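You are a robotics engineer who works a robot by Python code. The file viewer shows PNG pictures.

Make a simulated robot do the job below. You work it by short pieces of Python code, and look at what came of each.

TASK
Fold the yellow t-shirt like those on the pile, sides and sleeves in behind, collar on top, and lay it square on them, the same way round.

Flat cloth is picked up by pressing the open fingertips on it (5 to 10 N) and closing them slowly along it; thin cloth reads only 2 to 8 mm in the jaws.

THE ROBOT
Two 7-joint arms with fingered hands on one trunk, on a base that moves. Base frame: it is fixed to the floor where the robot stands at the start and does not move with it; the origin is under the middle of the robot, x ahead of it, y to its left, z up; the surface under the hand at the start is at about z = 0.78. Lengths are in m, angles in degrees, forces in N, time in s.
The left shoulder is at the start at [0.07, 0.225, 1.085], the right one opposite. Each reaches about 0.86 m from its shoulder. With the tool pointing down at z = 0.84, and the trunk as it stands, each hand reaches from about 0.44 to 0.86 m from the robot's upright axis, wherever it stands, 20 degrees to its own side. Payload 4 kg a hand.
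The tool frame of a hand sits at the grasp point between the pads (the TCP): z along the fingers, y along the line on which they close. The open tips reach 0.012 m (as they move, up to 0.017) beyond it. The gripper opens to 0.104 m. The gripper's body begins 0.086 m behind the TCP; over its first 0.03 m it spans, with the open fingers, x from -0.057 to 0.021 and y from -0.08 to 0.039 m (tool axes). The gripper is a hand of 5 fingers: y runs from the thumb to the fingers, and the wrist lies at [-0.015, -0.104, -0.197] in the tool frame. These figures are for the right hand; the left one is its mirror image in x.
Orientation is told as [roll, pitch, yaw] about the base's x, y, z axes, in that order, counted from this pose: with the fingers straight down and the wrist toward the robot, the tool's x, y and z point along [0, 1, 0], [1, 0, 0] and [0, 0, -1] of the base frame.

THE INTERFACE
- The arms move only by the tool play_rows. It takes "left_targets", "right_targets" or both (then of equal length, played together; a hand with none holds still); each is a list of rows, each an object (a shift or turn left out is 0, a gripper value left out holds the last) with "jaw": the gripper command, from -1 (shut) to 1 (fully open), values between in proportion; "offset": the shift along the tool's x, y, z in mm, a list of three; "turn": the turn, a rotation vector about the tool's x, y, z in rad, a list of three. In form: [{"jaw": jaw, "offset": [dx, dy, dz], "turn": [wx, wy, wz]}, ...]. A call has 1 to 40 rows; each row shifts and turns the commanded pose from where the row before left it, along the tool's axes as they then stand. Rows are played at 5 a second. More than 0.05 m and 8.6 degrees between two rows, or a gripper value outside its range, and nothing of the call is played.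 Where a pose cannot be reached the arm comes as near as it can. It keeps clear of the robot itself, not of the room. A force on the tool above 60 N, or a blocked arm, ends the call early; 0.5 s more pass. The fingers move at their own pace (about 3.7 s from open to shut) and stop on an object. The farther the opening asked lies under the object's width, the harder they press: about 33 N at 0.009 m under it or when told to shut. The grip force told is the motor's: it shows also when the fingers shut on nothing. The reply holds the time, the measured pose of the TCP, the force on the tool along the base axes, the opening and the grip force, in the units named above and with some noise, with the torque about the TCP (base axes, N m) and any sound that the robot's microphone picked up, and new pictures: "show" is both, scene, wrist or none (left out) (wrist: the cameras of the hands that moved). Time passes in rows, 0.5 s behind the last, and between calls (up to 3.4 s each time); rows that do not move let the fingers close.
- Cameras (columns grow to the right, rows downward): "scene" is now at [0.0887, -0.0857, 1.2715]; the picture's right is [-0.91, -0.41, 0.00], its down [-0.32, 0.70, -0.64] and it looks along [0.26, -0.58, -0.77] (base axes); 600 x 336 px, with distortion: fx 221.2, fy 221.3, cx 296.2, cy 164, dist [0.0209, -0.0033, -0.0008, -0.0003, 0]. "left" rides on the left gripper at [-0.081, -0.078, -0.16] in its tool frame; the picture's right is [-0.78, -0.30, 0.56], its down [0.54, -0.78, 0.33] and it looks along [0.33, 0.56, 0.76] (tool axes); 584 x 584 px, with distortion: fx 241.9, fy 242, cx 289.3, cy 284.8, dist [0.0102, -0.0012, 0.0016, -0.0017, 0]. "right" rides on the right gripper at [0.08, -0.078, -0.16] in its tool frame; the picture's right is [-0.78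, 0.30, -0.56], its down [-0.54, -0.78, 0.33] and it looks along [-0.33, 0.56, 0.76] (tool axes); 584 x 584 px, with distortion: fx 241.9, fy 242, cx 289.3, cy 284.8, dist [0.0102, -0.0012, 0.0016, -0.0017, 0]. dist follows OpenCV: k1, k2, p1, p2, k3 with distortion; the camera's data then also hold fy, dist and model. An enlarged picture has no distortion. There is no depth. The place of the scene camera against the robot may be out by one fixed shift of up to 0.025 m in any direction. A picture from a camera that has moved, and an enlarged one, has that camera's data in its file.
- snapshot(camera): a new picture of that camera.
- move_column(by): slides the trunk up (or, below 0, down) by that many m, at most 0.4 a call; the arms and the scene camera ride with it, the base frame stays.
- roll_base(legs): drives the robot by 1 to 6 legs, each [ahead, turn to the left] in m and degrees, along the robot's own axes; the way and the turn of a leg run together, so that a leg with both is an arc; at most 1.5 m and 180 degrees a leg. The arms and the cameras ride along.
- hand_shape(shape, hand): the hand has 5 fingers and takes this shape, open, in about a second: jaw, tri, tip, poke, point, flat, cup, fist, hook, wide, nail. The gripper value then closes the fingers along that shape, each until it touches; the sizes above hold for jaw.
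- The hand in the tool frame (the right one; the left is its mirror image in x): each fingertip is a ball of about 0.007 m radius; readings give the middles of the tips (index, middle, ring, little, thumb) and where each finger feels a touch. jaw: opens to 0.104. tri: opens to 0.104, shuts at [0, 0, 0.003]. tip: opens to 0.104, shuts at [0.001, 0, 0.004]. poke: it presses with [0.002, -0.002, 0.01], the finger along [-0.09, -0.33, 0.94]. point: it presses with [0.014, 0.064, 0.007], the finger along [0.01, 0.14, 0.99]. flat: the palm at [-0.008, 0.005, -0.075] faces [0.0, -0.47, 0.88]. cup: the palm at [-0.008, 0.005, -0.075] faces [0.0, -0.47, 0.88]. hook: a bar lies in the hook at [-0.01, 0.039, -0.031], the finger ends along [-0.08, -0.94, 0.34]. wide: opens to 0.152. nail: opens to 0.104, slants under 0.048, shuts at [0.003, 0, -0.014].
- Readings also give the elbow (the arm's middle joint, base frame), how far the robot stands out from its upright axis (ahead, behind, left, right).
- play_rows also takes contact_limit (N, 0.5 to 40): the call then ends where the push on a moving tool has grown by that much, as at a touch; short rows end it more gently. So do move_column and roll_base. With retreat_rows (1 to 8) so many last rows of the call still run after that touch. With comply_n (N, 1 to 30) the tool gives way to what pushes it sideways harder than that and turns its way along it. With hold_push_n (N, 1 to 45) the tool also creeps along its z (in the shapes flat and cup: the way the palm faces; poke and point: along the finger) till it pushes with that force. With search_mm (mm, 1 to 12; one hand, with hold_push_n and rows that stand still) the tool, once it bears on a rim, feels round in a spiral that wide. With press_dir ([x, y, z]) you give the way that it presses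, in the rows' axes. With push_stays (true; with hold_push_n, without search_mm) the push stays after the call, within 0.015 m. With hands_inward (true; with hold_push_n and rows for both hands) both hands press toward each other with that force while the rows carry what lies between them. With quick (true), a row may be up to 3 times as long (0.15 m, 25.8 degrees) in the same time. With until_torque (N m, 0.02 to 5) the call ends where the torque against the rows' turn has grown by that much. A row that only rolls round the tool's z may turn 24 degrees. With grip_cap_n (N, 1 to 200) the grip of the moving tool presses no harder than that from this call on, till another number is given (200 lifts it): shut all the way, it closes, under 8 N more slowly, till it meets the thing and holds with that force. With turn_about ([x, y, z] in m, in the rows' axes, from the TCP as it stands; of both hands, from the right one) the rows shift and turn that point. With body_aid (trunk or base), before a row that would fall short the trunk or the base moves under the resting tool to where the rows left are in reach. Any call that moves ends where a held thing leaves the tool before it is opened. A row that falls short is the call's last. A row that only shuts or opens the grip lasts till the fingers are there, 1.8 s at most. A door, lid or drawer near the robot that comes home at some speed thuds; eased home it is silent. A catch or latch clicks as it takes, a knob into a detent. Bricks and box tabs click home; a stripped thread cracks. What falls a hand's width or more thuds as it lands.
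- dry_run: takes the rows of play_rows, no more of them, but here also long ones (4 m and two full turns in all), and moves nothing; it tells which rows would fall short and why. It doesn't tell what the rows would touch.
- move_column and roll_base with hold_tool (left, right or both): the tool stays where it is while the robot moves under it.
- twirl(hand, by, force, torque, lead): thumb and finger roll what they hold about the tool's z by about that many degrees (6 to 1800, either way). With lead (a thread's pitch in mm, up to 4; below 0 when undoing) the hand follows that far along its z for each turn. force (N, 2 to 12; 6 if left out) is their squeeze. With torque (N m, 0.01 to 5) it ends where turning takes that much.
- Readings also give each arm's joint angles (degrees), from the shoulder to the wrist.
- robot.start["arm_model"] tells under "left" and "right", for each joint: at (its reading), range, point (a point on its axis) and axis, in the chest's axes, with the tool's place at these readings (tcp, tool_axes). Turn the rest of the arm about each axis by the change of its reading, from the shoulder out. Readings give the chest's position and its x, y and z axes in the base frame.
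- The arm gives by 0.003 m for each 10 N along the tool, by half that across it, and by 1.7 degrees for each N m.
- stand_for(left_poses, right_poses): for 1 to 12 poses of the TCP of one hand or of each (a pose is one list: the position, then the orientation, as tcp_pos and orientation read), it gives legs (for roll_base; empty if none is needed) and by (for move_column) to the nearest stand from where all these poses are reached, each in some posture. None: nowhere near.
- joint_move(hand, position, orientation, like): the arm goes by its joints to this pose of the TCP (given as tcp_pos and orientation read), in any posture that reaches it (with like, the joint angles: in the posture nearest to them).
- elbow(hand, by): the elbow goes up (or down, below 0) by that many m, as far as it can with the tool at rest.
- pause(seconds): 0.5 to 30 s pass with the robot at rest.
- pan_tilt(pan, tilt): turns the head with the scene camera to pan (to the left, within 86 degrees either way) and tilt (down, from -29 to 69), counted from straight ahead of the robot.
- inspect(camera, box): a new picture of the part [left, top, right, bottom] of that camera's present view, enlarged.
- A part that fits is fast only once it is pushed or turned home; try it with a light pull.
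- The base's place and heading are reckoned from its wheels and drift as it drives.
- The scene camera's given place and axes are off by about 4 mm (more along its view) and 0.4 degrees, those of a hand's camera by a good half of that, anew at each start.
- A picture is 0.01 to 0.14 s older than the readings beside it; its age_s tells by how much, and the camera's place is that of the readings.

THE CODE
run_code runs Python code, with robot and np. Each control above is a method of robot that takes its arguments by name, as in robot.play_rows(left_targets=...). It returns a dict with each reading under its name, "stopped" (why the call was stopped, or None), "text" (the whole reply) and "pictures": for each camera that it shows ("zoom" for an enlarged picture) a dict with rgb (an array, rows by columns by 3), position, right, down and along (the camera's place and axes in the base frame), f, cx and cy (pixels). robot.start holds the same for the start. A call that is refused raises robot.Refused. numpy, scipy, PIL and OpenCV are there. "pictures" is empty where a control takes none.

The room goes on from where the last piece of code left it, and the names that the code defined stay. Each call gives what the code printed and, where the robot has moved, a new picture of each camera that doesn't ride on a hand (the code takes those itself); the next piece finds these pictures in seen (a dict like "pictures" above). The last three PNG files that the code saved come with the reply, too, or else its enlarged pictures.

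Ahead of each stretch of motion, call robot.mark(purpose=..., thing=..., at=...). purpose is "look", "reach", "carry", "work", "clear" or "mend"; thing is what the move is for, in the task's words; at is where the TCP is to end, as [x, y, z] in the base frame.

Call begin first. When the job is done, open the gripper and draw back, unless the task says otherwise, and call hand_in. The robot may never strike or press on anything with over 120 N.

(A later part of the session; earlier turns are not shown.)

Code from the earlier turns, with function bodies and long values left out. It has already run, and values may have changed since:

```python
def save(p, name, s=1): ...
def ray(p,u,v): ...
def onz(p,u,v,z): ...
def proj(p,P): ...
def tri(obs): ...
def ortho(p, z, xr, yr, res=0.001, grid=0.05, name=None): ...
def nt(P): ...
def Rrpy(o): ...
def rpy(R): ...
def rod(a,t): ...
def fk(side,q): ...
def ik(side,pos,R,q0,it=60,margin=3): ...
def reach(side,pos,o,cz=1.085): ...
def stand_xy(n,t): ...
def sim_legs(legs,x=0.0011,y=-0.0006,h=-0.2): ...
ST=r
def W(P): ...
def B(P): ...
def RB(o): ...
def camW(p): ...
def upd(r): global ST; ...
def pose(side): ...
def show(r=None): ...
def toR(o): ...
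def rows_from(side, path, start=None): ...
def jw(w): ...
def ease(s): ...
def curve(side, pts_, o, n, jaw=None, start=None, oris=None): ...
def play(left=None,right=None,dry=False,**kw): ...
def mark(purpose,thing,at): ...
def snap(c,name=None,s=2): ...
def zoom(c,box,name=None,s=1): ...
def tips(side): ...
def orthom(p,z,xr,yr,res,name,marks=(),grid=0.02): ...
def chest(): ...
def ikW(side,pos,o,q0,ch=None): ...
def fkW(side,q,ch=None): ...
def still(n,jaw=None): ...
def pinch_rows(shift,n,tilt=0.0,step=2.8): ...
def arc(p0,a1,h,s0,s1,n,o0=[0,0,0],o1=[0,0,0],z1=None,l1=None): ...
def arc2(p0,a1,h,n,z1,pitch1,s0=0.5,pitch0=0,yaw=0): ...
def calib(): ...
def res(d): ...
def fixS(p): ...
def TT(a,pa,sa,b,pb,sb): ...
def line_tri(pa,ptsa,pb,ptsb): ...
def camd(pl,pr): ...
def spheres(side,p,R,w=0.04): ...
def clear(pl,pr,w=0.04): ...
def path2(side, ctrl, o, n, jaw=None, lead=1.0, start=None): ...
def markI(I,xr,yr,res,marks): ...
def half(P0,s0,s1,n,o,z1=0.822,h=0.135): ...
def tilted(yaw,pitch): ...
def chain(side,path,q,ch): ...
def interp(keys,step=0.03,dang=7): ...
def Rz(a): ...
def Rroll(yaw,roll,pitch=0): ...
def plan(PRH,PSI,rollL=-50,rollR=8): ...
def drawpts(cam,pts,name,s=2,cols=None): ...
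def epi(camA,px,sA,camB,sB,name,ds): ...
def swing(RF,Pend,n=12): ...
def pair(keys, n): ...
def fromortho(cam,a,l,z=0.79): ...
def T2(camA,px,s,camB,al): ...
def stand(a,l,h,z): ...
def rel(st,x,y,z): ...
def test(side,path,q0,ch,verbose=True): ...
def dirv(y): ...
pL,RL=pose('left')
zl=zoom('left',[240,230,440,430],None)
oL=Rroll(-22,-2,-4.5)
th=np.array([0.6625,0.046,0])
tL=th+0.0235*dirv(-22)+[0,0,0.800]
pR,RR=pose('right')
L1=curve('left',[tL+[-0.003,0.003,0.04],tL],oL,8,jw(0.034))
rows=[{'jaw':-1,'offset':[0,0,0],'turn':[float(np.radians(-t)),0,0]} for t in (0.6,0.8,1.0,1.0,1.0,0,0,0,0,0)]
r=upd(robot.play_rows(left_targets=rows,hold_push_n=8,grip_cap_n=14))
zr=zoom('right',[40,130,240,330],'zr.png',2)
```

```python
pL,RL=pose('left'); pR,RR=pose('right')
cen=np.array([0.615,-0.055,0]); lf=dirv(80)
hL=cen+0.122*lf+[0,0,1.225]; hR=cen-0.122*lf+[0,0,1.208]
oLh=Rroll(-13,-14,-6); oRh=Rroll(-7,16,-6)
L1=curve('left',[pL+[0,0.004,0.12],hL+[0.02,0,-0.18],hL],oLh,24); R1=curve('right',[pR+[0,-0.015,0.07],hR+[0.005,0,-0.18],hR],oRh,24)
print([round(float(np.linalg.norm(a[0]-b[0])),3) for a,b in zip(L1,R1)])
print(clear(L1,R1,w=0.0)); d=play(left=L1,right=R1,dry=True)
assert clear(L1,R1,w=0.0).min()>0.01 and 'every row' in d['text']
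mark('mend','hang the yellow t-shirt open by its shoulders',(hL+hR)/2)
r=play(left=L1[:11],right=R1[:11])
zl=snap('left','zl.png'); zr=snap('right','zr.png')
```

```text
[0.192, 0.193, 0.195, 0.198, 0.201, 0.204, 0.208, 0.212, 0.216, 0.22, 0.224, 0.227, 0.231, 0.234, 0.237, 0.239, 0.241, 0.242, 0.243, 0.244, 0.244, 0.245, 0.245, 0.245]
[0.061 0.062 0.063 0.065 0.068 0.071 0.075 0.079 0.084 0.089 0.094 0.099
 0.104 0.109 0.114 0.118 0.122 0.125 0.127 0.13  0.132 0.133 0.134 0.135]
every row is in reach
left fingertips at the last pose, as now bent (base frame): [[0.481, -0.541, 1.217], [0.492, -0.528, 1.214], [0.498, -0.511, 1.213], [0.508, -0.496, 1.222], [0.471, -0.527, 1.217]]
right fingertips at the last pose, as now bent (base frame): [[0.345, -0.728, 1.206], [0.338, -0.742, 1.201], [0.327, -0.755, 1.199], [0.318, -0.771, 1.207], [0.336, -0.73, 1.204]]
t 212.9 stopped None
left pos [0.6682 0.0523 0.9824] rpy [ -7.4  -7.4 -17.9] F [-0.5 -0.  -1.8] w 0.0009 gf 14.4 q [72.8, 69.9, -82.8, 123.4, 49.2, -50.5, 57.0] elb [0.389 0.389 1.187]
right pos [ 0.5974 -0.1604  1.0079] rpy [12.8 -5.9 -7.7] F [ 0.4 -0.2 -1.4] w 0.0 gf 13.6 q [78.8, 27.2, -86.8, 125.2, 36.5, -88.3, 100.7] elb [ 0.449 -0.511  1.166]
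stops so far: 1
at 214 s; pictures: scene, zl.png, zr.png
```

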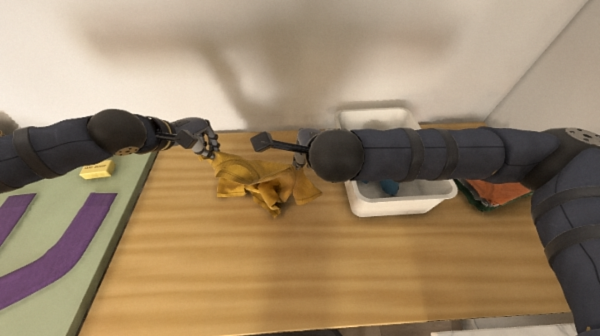

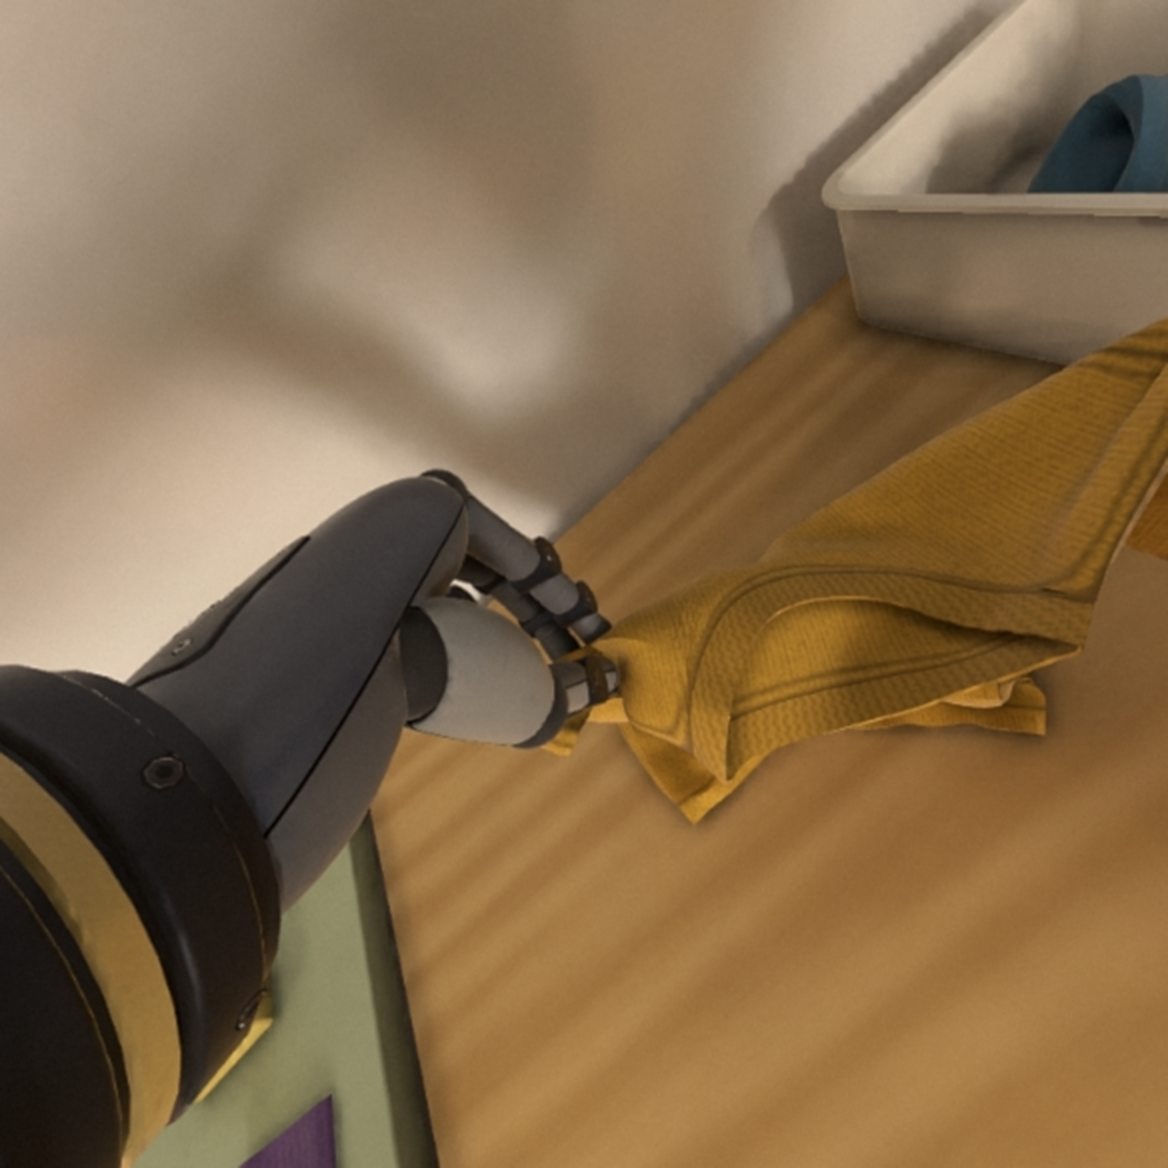

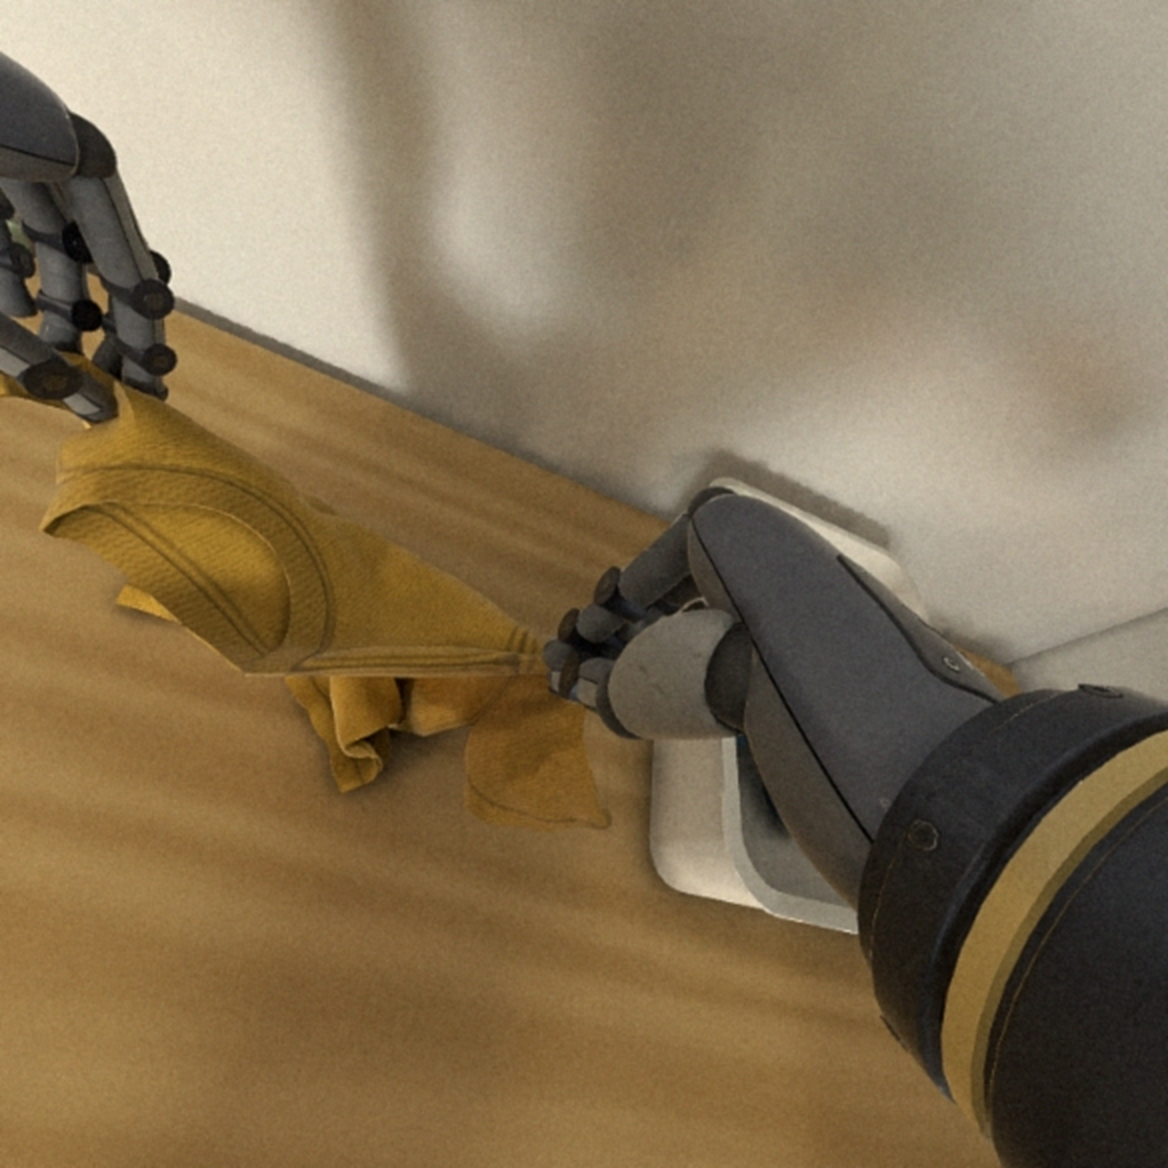

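```python
r=play(left=L1[11:],right=R1[11:])
print(np.round(ST['left_fingertips'],4),np.round(ST['right_fingertips'],4))
zl=snap('left','zl.png'); zr=snap('right','zr.png'); zs=zoom('scene',[160,60,420,260],'zs.png',2)
```

```text
t 217.0 stopped None
left pos [0.6364 0.0656 1.2247] rpy [-14.   -5.9 -12.9] F [ 0.3 -1.9 -0.4] w 0.0009 gf 14.2 q [101.4, 70.0, -67.2, 120.0, 87.9, -77.8, 50.9] elb [0.388 0.39  1.257]
right pos [ 0.5946 -0.1748  1.2081] rpy [15.8 -5.7 -7. ] F [-0.1  0.6 -1.6] w 0.0 gf 14.5 q [98.0, 28.2, -66.4, 120.5, 66.3, -96.4, 91.4] elb [ 0.447 -0.517  1.273]
stops so far: 1
[[-0.0055  0.0093  0.0048]
 [ 0.0109  0.0098  0.0036]
 [ 0.0278  0.0023 -0.0004]
 [ 0.0427  0.0043 -0.0115]
 [ 0.0002 -0.0076  0.0029]] [[ 0.0046  0.0015  0.0038]
 [-0.0113  0.0033  0.0048]
 [-0.0279 -0.0005  0.0013]
 [-0.0428  0.0004 -0.0124]
 [-0.0008 -0.0053  0.0032]]
at 218 s; pictures: scene, zl.png, zr.png, zs.png
```

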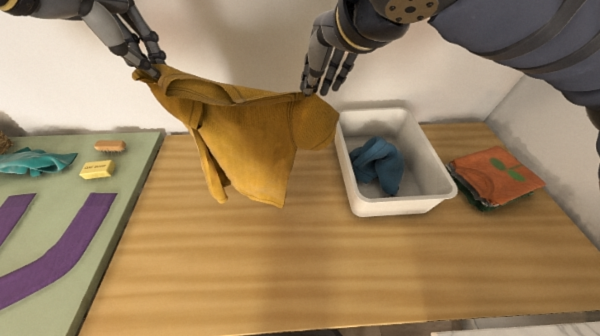

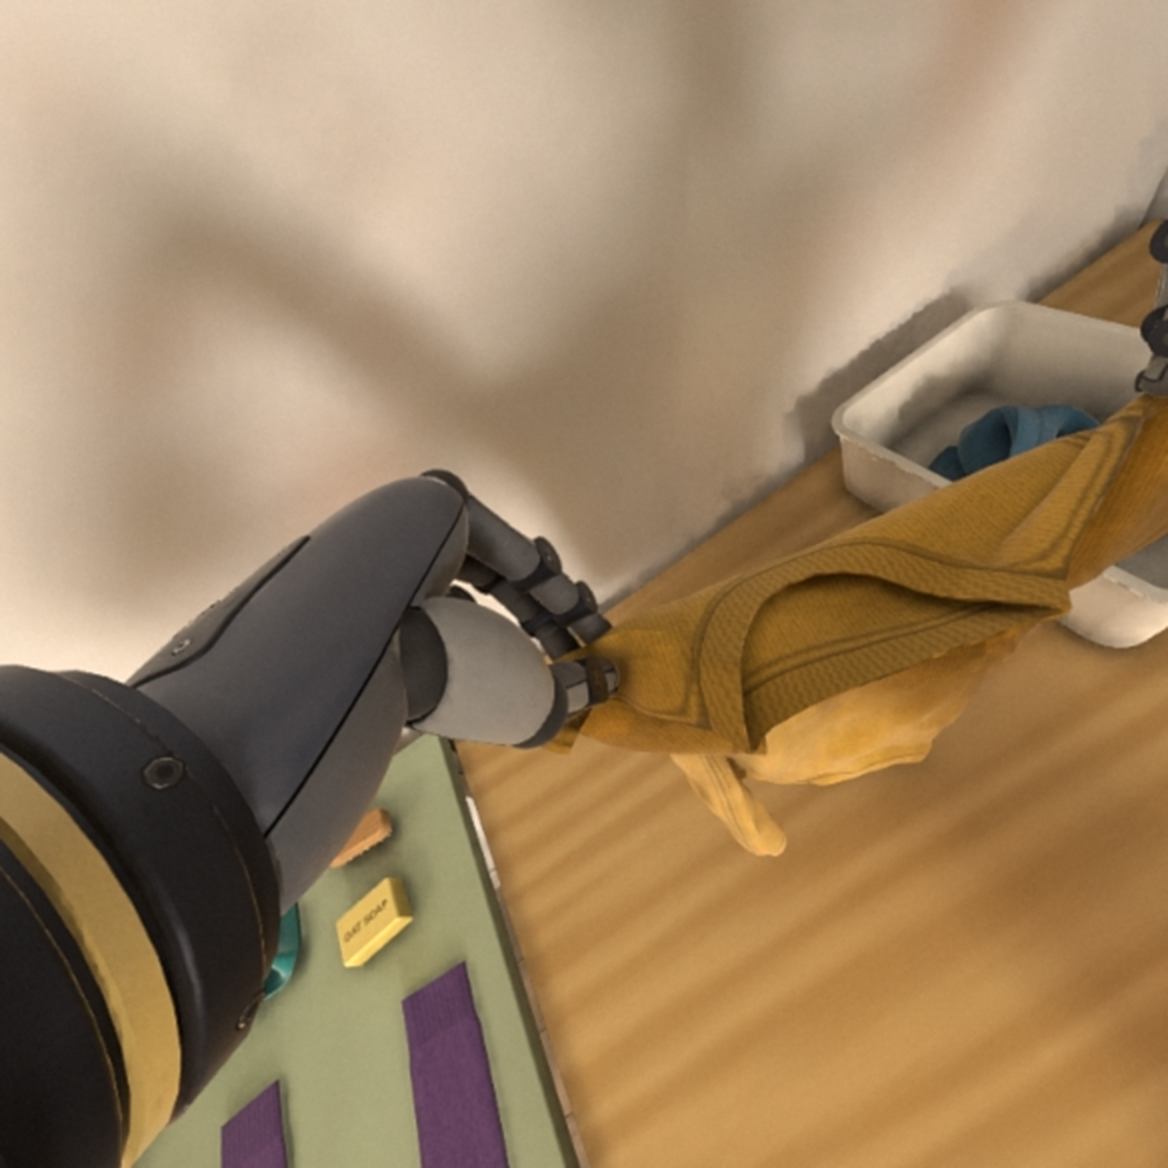

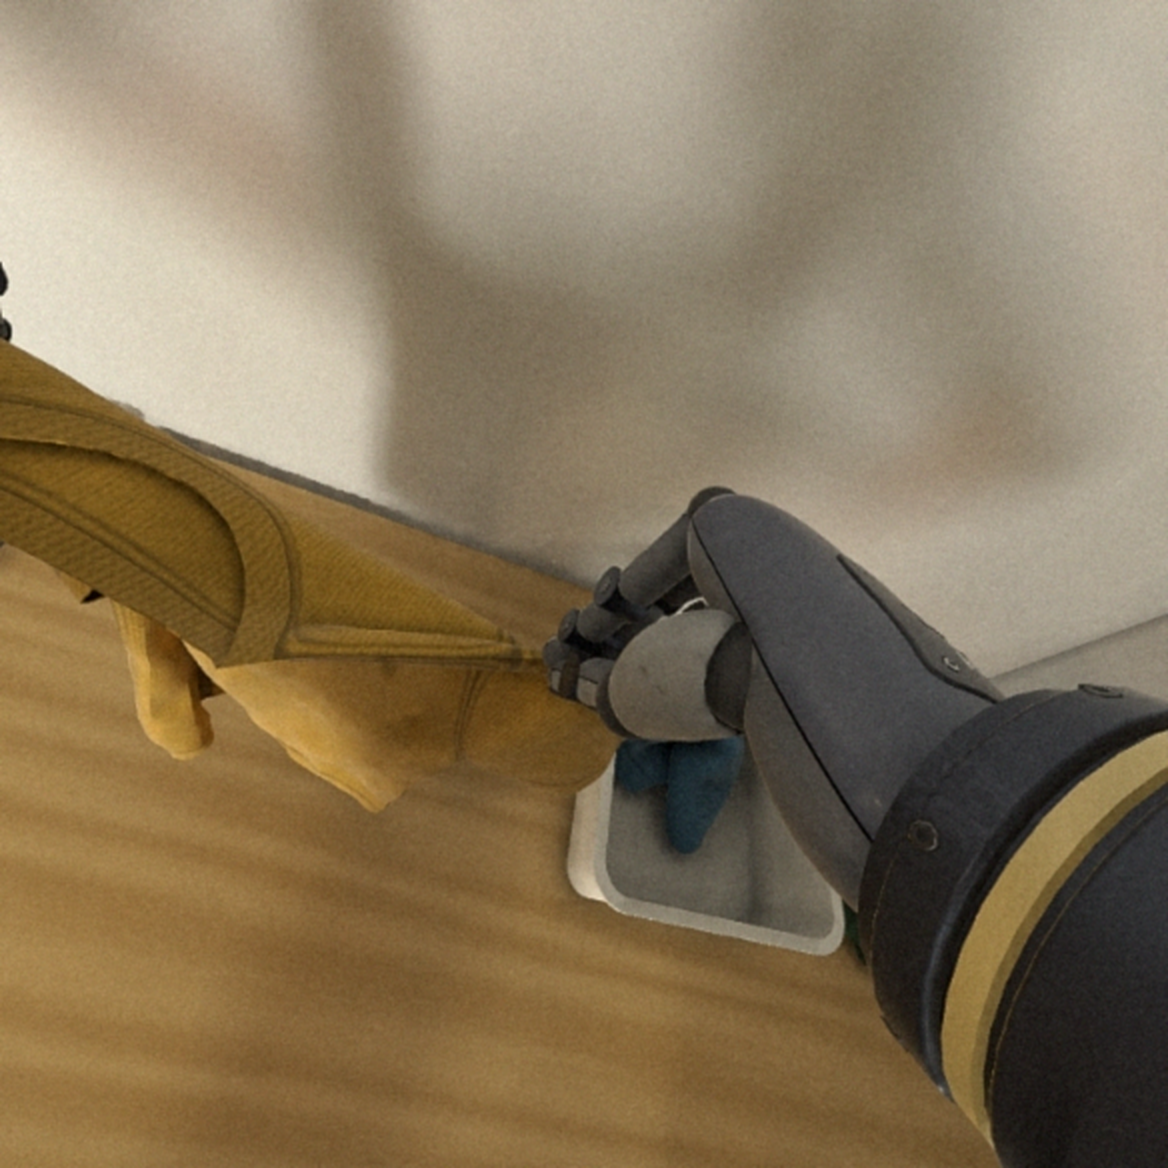

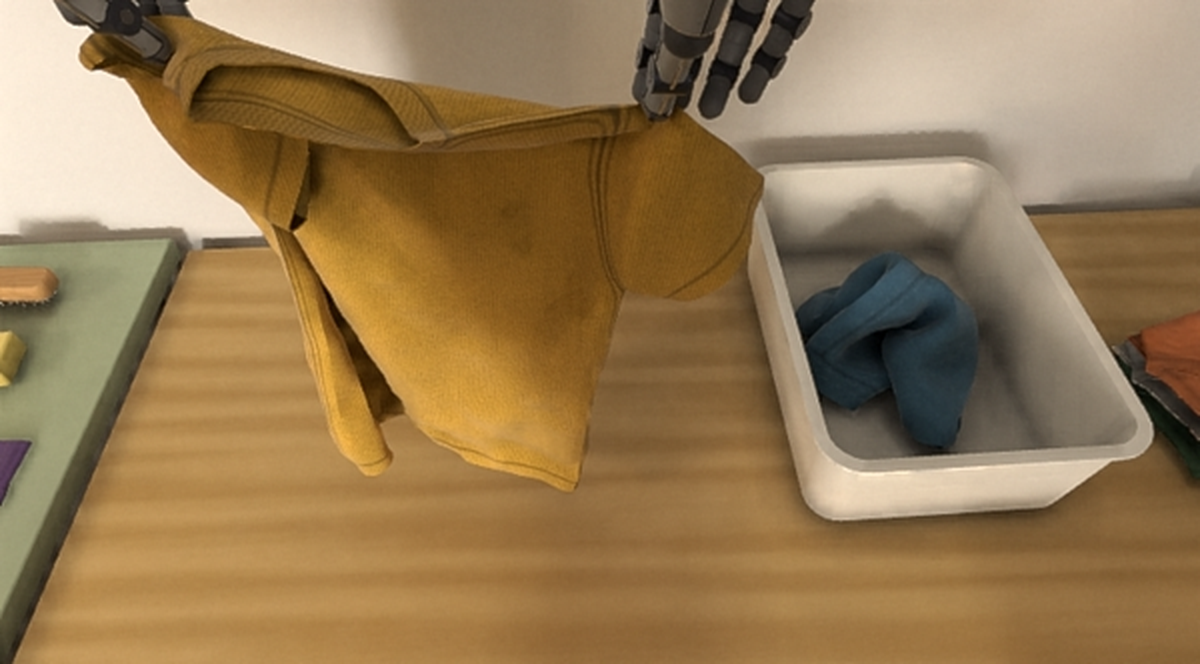

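```python
print('hem R',TT(zr,(378,810),2,fixS(zs),(572,491),2),'hem L',TT(zr,(185,758),2,fixS(zs),(376,476),2),TT(zl,(775,855),2,fixS(zs),(376,476),2))
from scipy.interpolate import PchipInterpolator
def spl(keys,n,easing=True):
    K=np.array(keys,float); s=np.r_[0,np.cumsum(np.linalg.norm(np.diff(K[:,:3],axis=0),axis=1))]; s/=s[-1]
    f=PchipInterpolator(s,K); return [f(min(1,ease(i/n)) if easing else i/n) for i in range(1,n+1)]
def laypath(st,keys,n,sep=0.245):
    # keys: x,y,z (middle, robot axes), yaw of pair, pitch, roll, dz(left-right)
    c,Rc=st; h=np.degrees(np.arctan2(Rc[1,0],Rc[0,0])); L=[];R=[]
    for v in spl(keys,n):
        m=rel(st,v[0],v[1],v[2]); lf=dirv(h+v[3]+90)
        L.append((m+lf*sep/2+[0,0,v[6]/2],Rroll(h+v[3]-3,-v[5],v[4]),None)); R.append((m-lf*sep/2-[0,0,v[6]/2],Rroll(h+v[3]+3,v[5],v[4]),None))
    return L,R
ql=ST['left_joint angles']; qr=ST['right_joint angles']
keys=[(0.477,0.11,1.216,-3,-6,15,0.017),(0.43,0.05,1.21,0,0,15,0.017),(0.415,0.02,1.19,0,3,14,0.017),(0.45,0.015,1.155,0,3,12,0.015),(0.62,0.015,0.985,0,0,8,0.01),(0.80,0.015,0.815,0,0,4,0.0)]
for cz in (1.10,1.14,1.18,1.225):
    st=stand(0,0,0,cz); L,R=laypath(st,keys,36); print(cz)
    test('left',L,ql,st); test('right',R,qr,st)
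```

```text
hem R (array([ 0.5883, -0.1157,  0.8067]), 0.0011) hem L (array([0.5859, 0.0459, 0.8611]), 0.0016) (array([0.5863, 0.0518, 0.8572]), 0.0036)
1.1
left err [0.] margin [ 51.  29.  62.  20.  63.  15. 100.] qend [ 80.   6. -82.  22.  73. -47.  18.]
right err [0.] margin [59. 23. 73. 15. 72.  7. 90.] qend [ 79.   0. -71.  17.  63. -48.  17.]
1.14
left err [0.001] margin [55. 22. 60.  5. 66. 19. 98.] qend [ 78.  -1. -79.   7.  77. -42.   7.]
right err [0.004] margin [63. 20. 71.  7. 74. 11. 87.] qend [ 77.  -3. -71.   9.  65. -42.  12.]
1.18
left err [0.009] margin [59. 17. 59.  3. 69. 23. 96.] qend [ 74.  -6. -80.   5.  83. -36.   0.]
right err [0.05] margin [68. 20. 62.  8. 78. 14. 84.] qend [ 74.  -1. -85.  13.  74. -37.  17.]
1.225
left err [0.071] margin [64. 23. 45.  8. 73. 27. 94.] qend [  71.    3. -102.   17.   91.  -29.   17.]
right err [0.07] margin [72. 19. 35.  6. 70. 18. 82.] qend [  73.    2. -112.   19.   94.  -28.   25.]
at 218 s; pictures: none, as the robot has not moved
```

```python
mark('mend','carry the yellow t-shirt to the free table',(0.40,0.11,1.21))
r=upd(robot.roll_base(legs=[[-0.16,22]])); show(r)
r=upd(robot.move_column(by=-0.11,hold_tool='both')); show(r)
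c,Rc=chest(); print(c,np.degrees(np.arctan2(Rc[1,0],Rc[0,0])))
zs=snap('scene','zs.png')
```

```text
t 220.3 stopped None
left pos [0.3765 0.2293 1.2239] rpy [-14.   -5.9   8.6] F [-0.6 -1.3 -1.7] w 0.0009 gf 13.8 q [101.2, 70.0, -67.2, 120.0, 87.8, -77.8, 50.9] elb [0.025 0.44  1.257]
right pos [ 0.4253 -0.0095  1.2077] rpy [15.9 -6.  14.5] F [-0.4 -1.5 -1.9] w 0.0 gf 14.3 q [97.9, 28.3, -66.4, 120.8, 66.0, -96.4, 91.7] elb [ 0.414 -0.382  1.273]
stops so far: 1
t 223.3 stopped None
left pos [0.3749 0.2295 1.2246] rpy [-14.   -6.    8.6] F [ 0.3 -1.7 -0.2] w 0.0009 gf 13.9 q [112.8, 60.2, -63.0, 105.7, 94.2, -91.3, 47.9] elb [0.067 0.423 1.195]
right pos [ 0.4244 -0.0097  1.2086] rpy [15.9 -6.  14.5] F [-0.2 -2.  -2.2] w 0.0 gf 14.5 q [108.8, 24.0, -59.7, 107.5, 75.7, -102.1, 84.3] elb [ 0.402 -0.363  1.226]
stops so far: 1
[-0.0317 -0.1209  1.1167] 14.550229662419502
at 224 s; pictures: scene, zs.png
```

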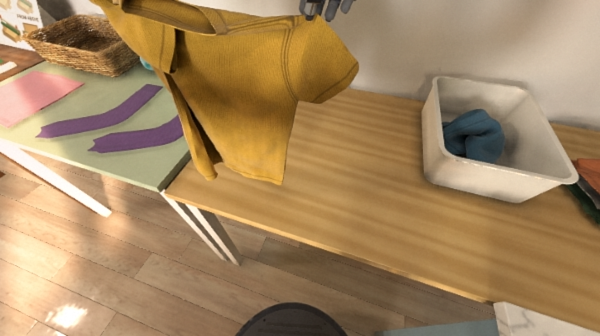

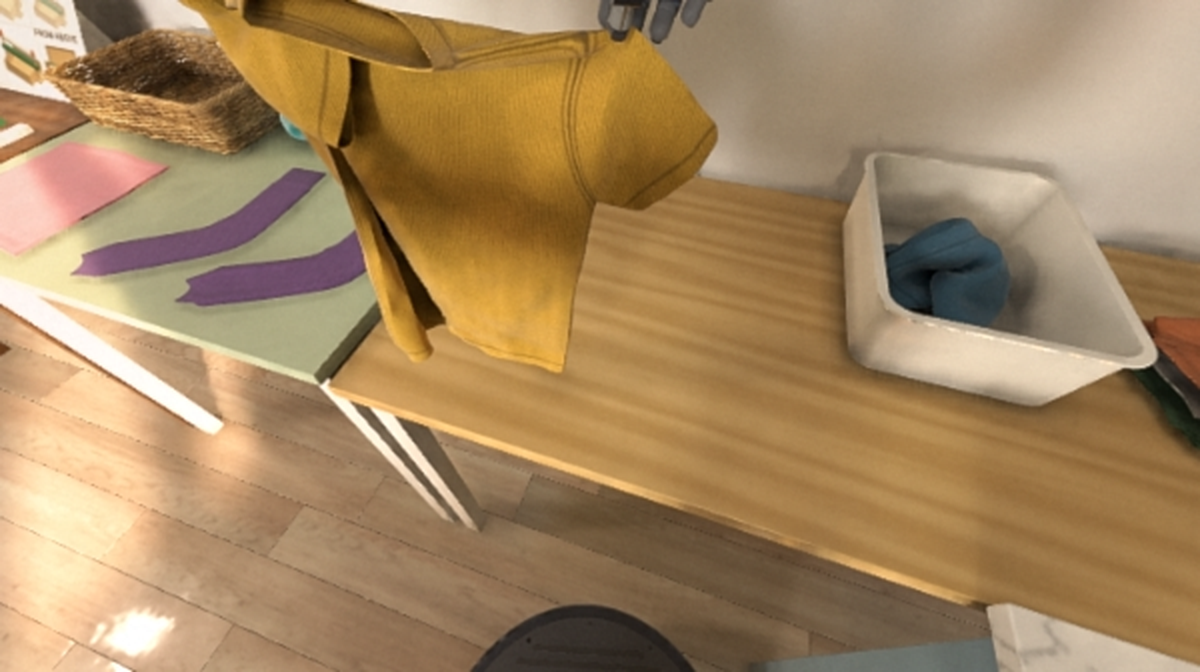

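```python
st=chest(); c,Rc=st
pL,RL=pose('left'); pR,RR=pose('right'); m=Rc.T@((pL+pR)/2-c); print(m,(pL+pR)/2)
keys=[(m[0],m[1],1.2165,-3,-6,15,0.016),(0.435,0.04,1.217,-1,-2,15,0.0),(0.405,-0.012,1.205,0,2,14,-0.008),(0.43,-0.02,1.178,0,3,13,-0.008),(0.49,-0.02,1.13,0,3,11,-0.008),(0.64,-0.02,0.98,1,1,8,-0.005),(0.795,-0.02,0.818,2,0,4,0.0)]
L1,R1=laypath(st,keys,38)
print(clear(L1,R1,w=0.0).min()); d=play(left=L1,right=R1,dry=True)
assert clear(L1,R1,w=0.0).min()>0.01 and 'every row' in d['text']
k=[i for i in range(38) if R1[i][0][2]<0.99][0]; print(k)
mark('mend','lay the yellow t-shirt face down on the table',(L1[-1][0]+R1[-1][0])/2)
r=play(left=L1[:k+1],right=R1[:k+1])
zs=zoom('scene',[140,40,440,250],'zs.png',2)
```

```text
[0.4754 0.115  0.1   ] [0.3996 0.1099 1.2166]
0.068
every row is in reach
left fingertips at the last pose, as now bent (base frame): [[0.594, -0.461, 0.813], [0.598, -0.446, 0.813], [0.593, -0.427, 0.816], [0.598, -0.412, 0.827], [0.579, -0.453, 0.815]]
right fingertips at the last pose, as now bent (base frame): [[0.559, -0.692, 0.815], [0.56, -0.708, 0.814], [0.555, -0.725, 0.815], [0.555, -0.741, 0.827], [0.553, -0.699, 0.815]]
23
t 231.2 stopped None
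left pos [0.556  0.1375 0.9824] rpy [-8.   1.2 12.7] F [ 0.2 -0.8  0.2] w 0.0009 gf 14.1 q [93.4, 34.5, -83.7, 91.5, 67.0, -72.2, 60.5] elb [0.21  0.35  1.133]
right pos [ 0.6211 -0.0986  0.9877] rpy [ 8.   0.9 18.7] F [ 0.2 -0.4 -2.8] w 0.0 gf 13.9 q [88.7, 39.1, -76.2, 91.5, 67.0, -73.5, 51.5] elb [ 0.401 -0.44   1.113]
stops so far: 1
at 232 s; pictures: scene, zs.png
```

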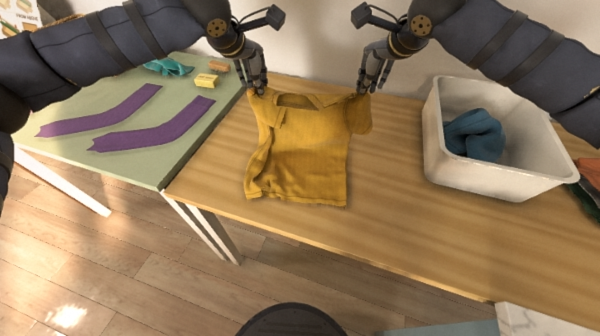

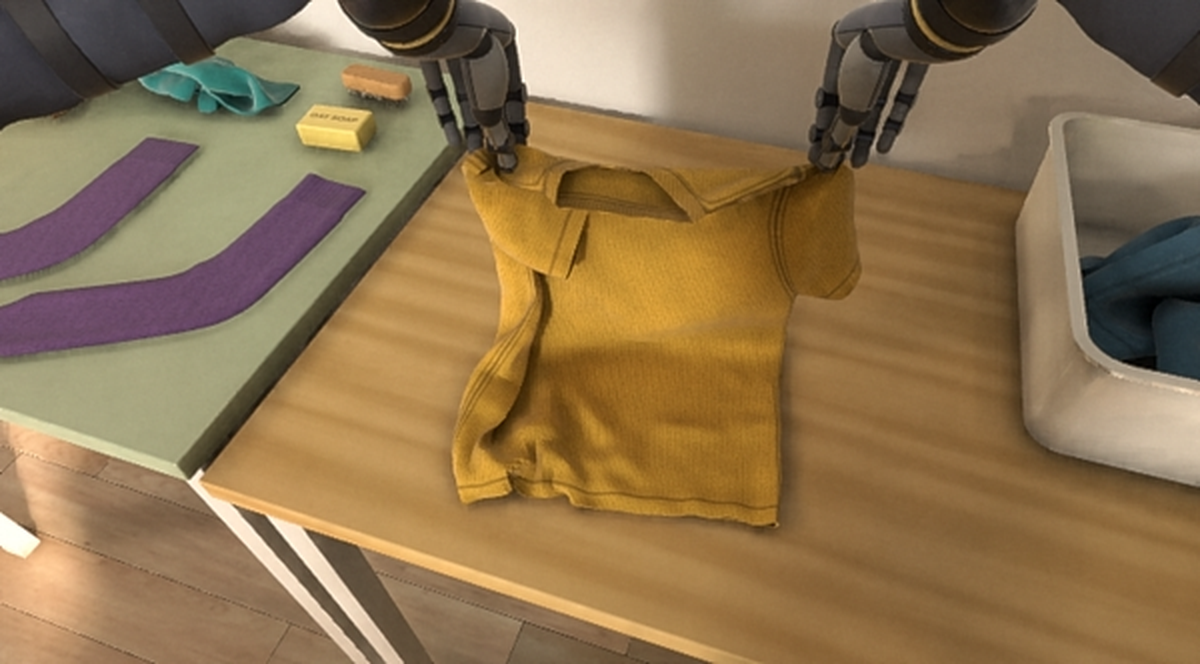

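```python
n=38-k-1
lf=dirv(14.55+90)
L2=[(p+lf*0.015*(i+1)/n,R,None) for i,(p,R,_) in enumerate(L1[k+1:])]; R2=[(p+lf*0.015*(i+1)/n,R,None) for i,(p,R,_) in enumerate(R1[k+1:])]
d=play(left=L2,right=R2,dry=True); assert 'every row' in d['text']
r=play(left=L2,right=R2)
zs=zoom('scene',[190,70,410,220],'zs.png',2); zl=snap('left','zl.png'); zr=snap('right','zr.png')
```

```text
every row is in reach
left fingertips at the last pose, as now bent (base frame): [[0.597, -0.447, 0.815], [0.6, -0.432, 0.814], [0.596, -0.413, 0.816], [0.6, -0.398, 0.827], [0.581, -0.438, 0.815]]
right fingertips at the last pose, as now bent (base frame): [[0.561, -0.678, 0.814], [0.562, -0.694, 0.813], [0.556, -0.711, 0.815], [0.556, -0.727, 0.827], [0.554, -0.685, 0.815]]
t 235.9 stopped None
left pos [0.704  0.1911 0.8182] rpy [-4.1 -0.2 13.2] F [-0.3 -0.9 -0.7] w 0.0009 gf 14.0 q [79.2, 7.3, -84.1, 29.7, 67.9, -47.4, 28.1] elb [0.288 0.217 1.055]
right pos [ 0.7733 -0.0439  0.8175] rpy [ 4.1 -0.1 19.6] F [ 0.6 -0.3 -1.6] w 0.0 gf 14.5 q [78.5, 3.8, -75.8, 19.4, 69.7, -46.4, 13.2] elb [ 0.408 -0.242  1.053]
stops so far: 1
at 237 s; pictures: scene, zs.png, zl.png, zr.png
```

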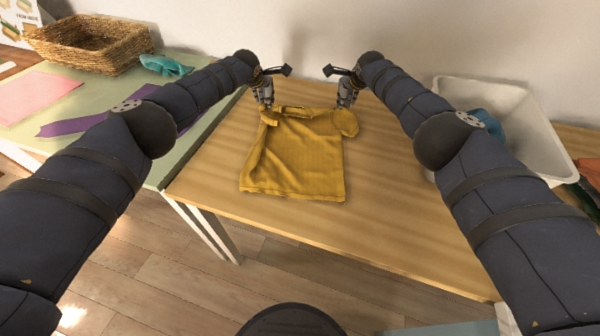

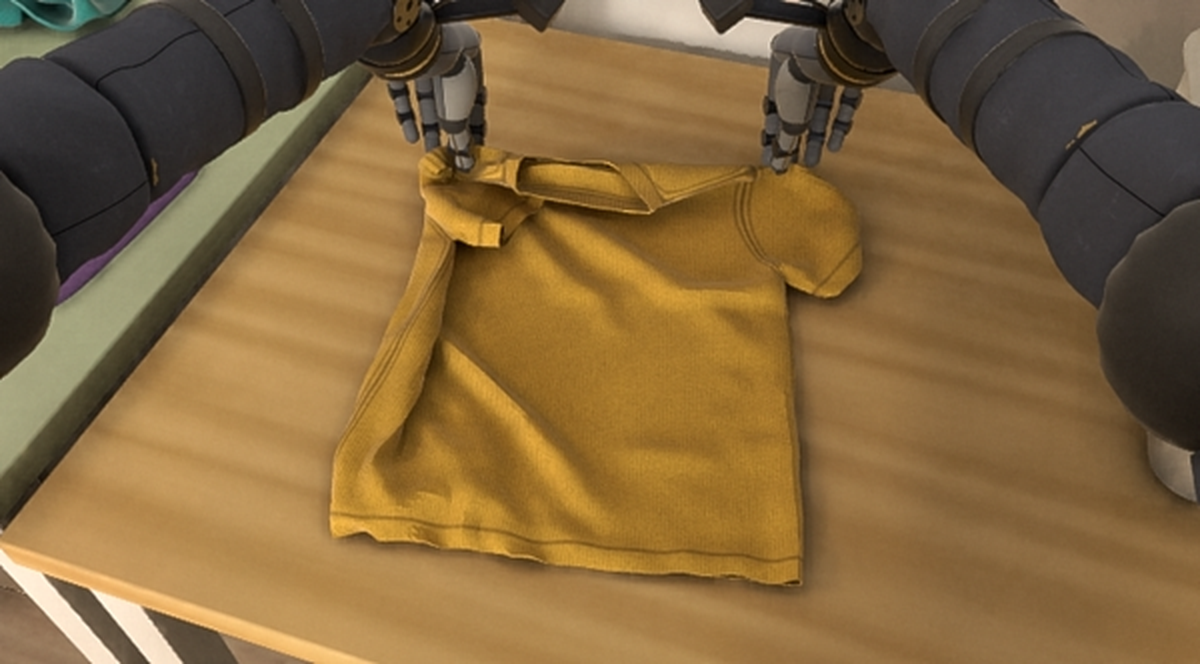

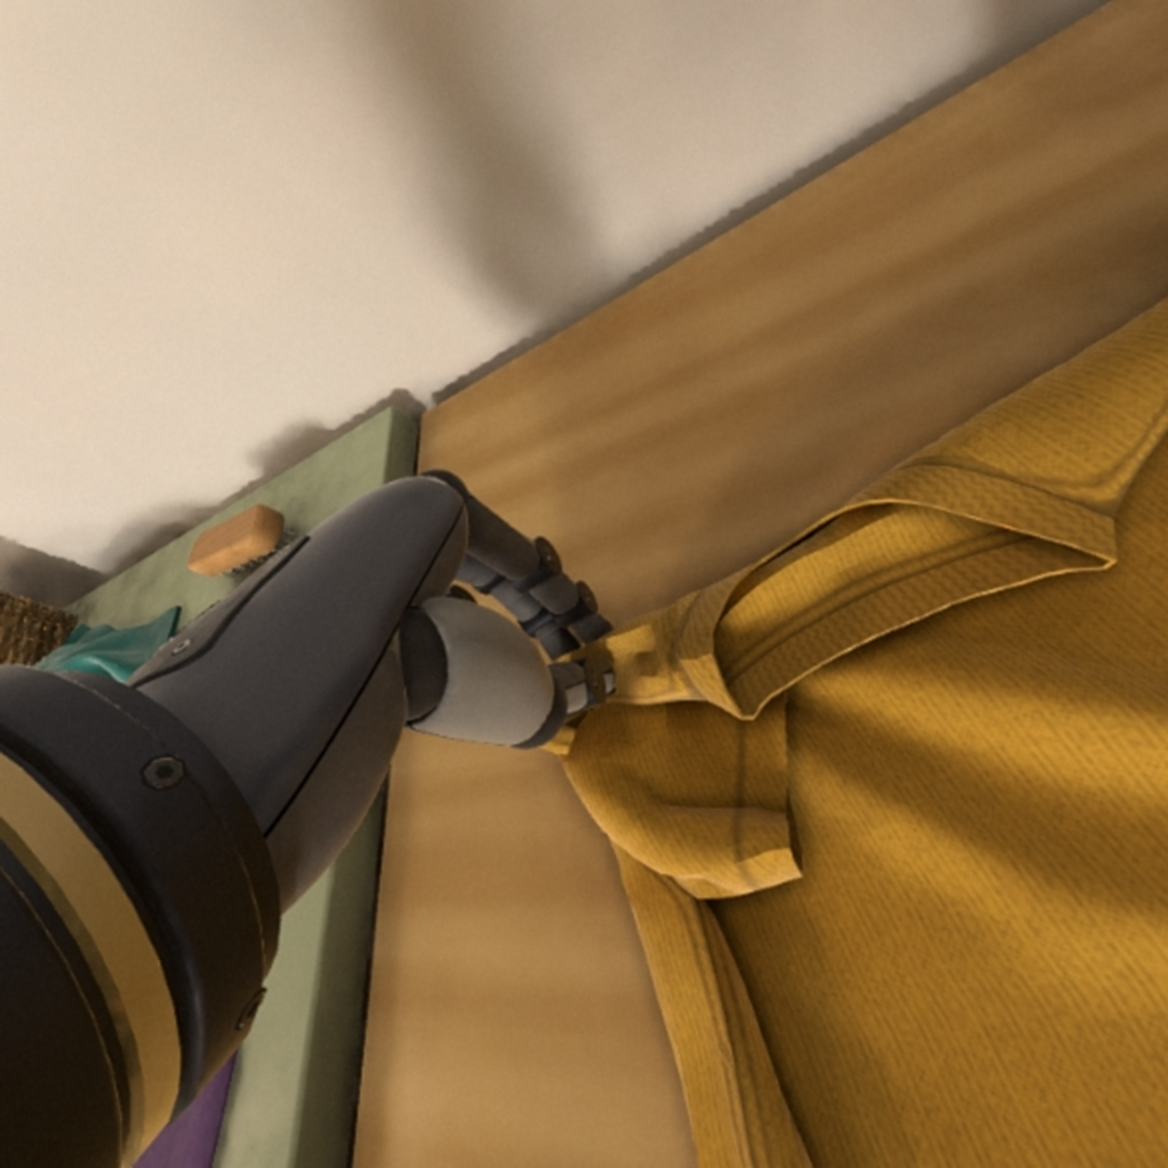

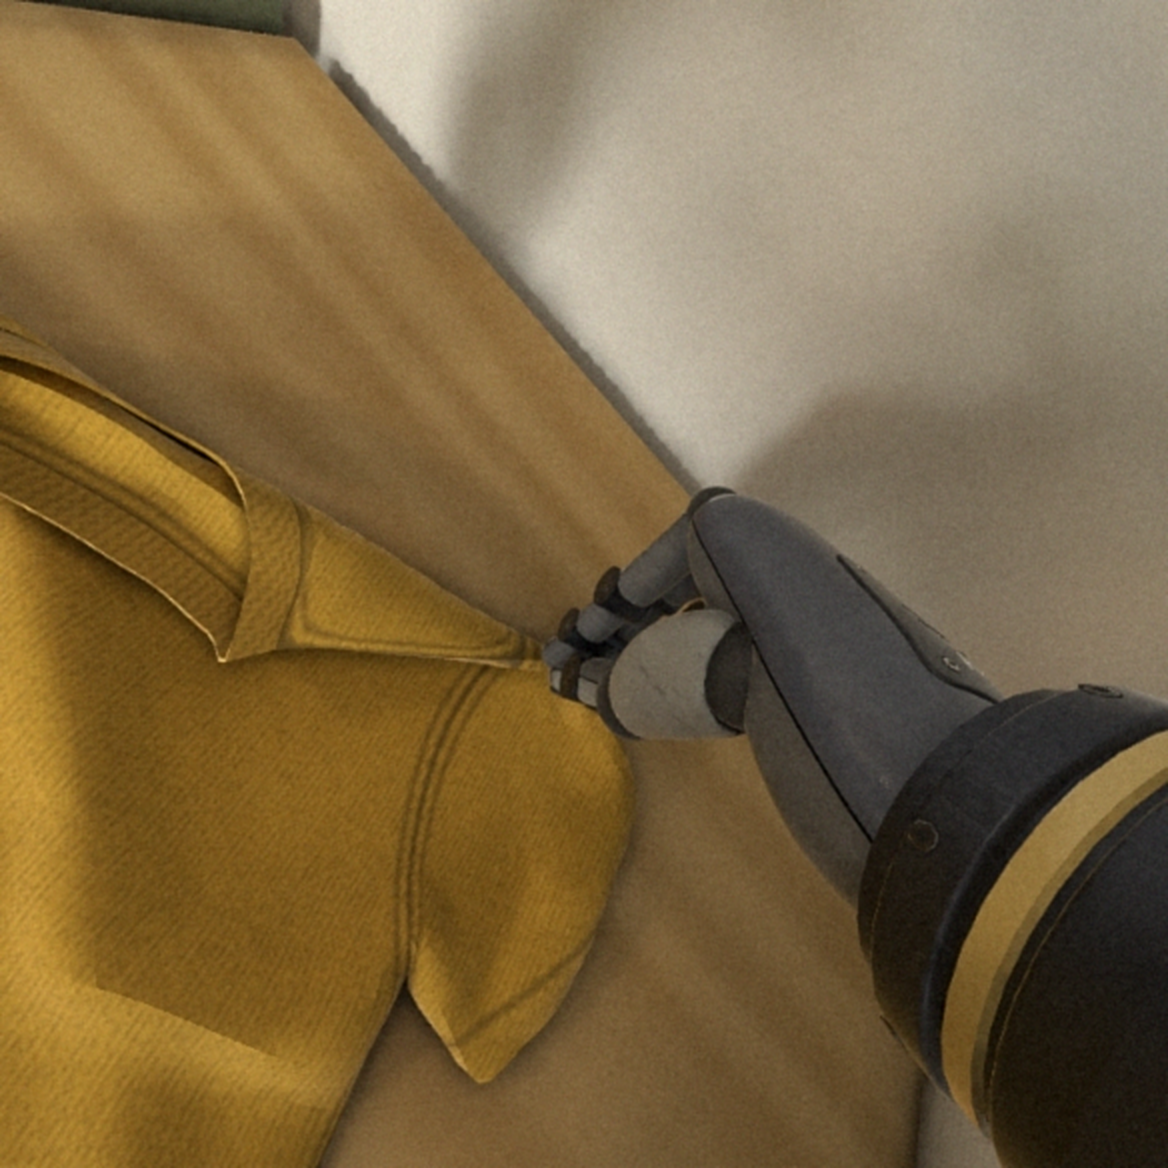

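```python
pL,RL=pose('left'); pR,RR=pose('right'); u=dirv(14.55); v=dirv(104.55)
qL=pL+[0,0,-0.008]+0.008*u; qR=pR+[0,0,-0.008]+0.008*u
oL=Rroll(13,-4,-5); oR=Rroll(19.5,4,-5)
L1=curve('left',[qL],oL,5,jw(0.03)); R1=curve('right',[qR],oR,5,jw(0.03))
L1+=curve('left',[qL+[0,0,0.06],qL-0.07*u+0.02*v+[0,0,0.10]],Rroll(5,-4,-10),8,jw(0.05),start=(qL,oL)); R1+=curve('right',[qR+[0,0,0.06],qR-0.07*u-0.02*v+[0,0,0.10]],Rroll(25,4,-10),8,jw(0.05),start=(qR,oR))
d=play(left=L1,right=R1,dry=True); assert 'every row' in d['text'] and clear(L1,R1,w=0.05).min()>0.01
mark('clear','yellow t-shirt',(L1[-1][0]+R1[-1][0])/2)
r=play(left=L1,right=R1)
zs=zoom('scene',[220,85,380,210],'zs.png',2); zl=snap('left','zl.png'); zr=snap('right','zr.png')
```

```text
every row is in reach
left fingertips at the last pose, as now bent (base frame): [[0.538, -0.419, 0.908], [0.544, -0.404, 0.907], [0.541, -0.385, 0.909], [0.546, -0.37, 0.92], [0.524, -0.408, 0.906]]
right fingertips at the last pose, as now bent (base frame): [[0.497, -0.687, 0.907], [0.499, -0.703, 0.906], [0.495, -0.721, 0.907], [0.495, -0.736, 0.919], [0.491, -0.695, 0.906]]
t 240.0 stopped None
left pos [0.6389 0.1942 0.9105] rpy [ -3.8 -10.1   5.2] F [-0.5 -0.2 -1.1] w 0.0492 gf 0.0 q [85.4, 32.4, -87.5, 75.8, 57.5, -49.6, 45.9] elb [0.218 0.342 1.091]
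right pos [ 0.7186 -0.079   0.9104] rpy [ 3.9 -9.7 24.7] F [-0.3 -2.4 -2.7] w 0.0492 gf 0.1 q [81.4, 32.0, -80.3, 72.8, 57.7, -51.3, 38.8] elb [ 0.41  -0.402  1.074]
stops so far: 1
at 240 s; pictures: scene, zs.png, zl.png, zr.png
```

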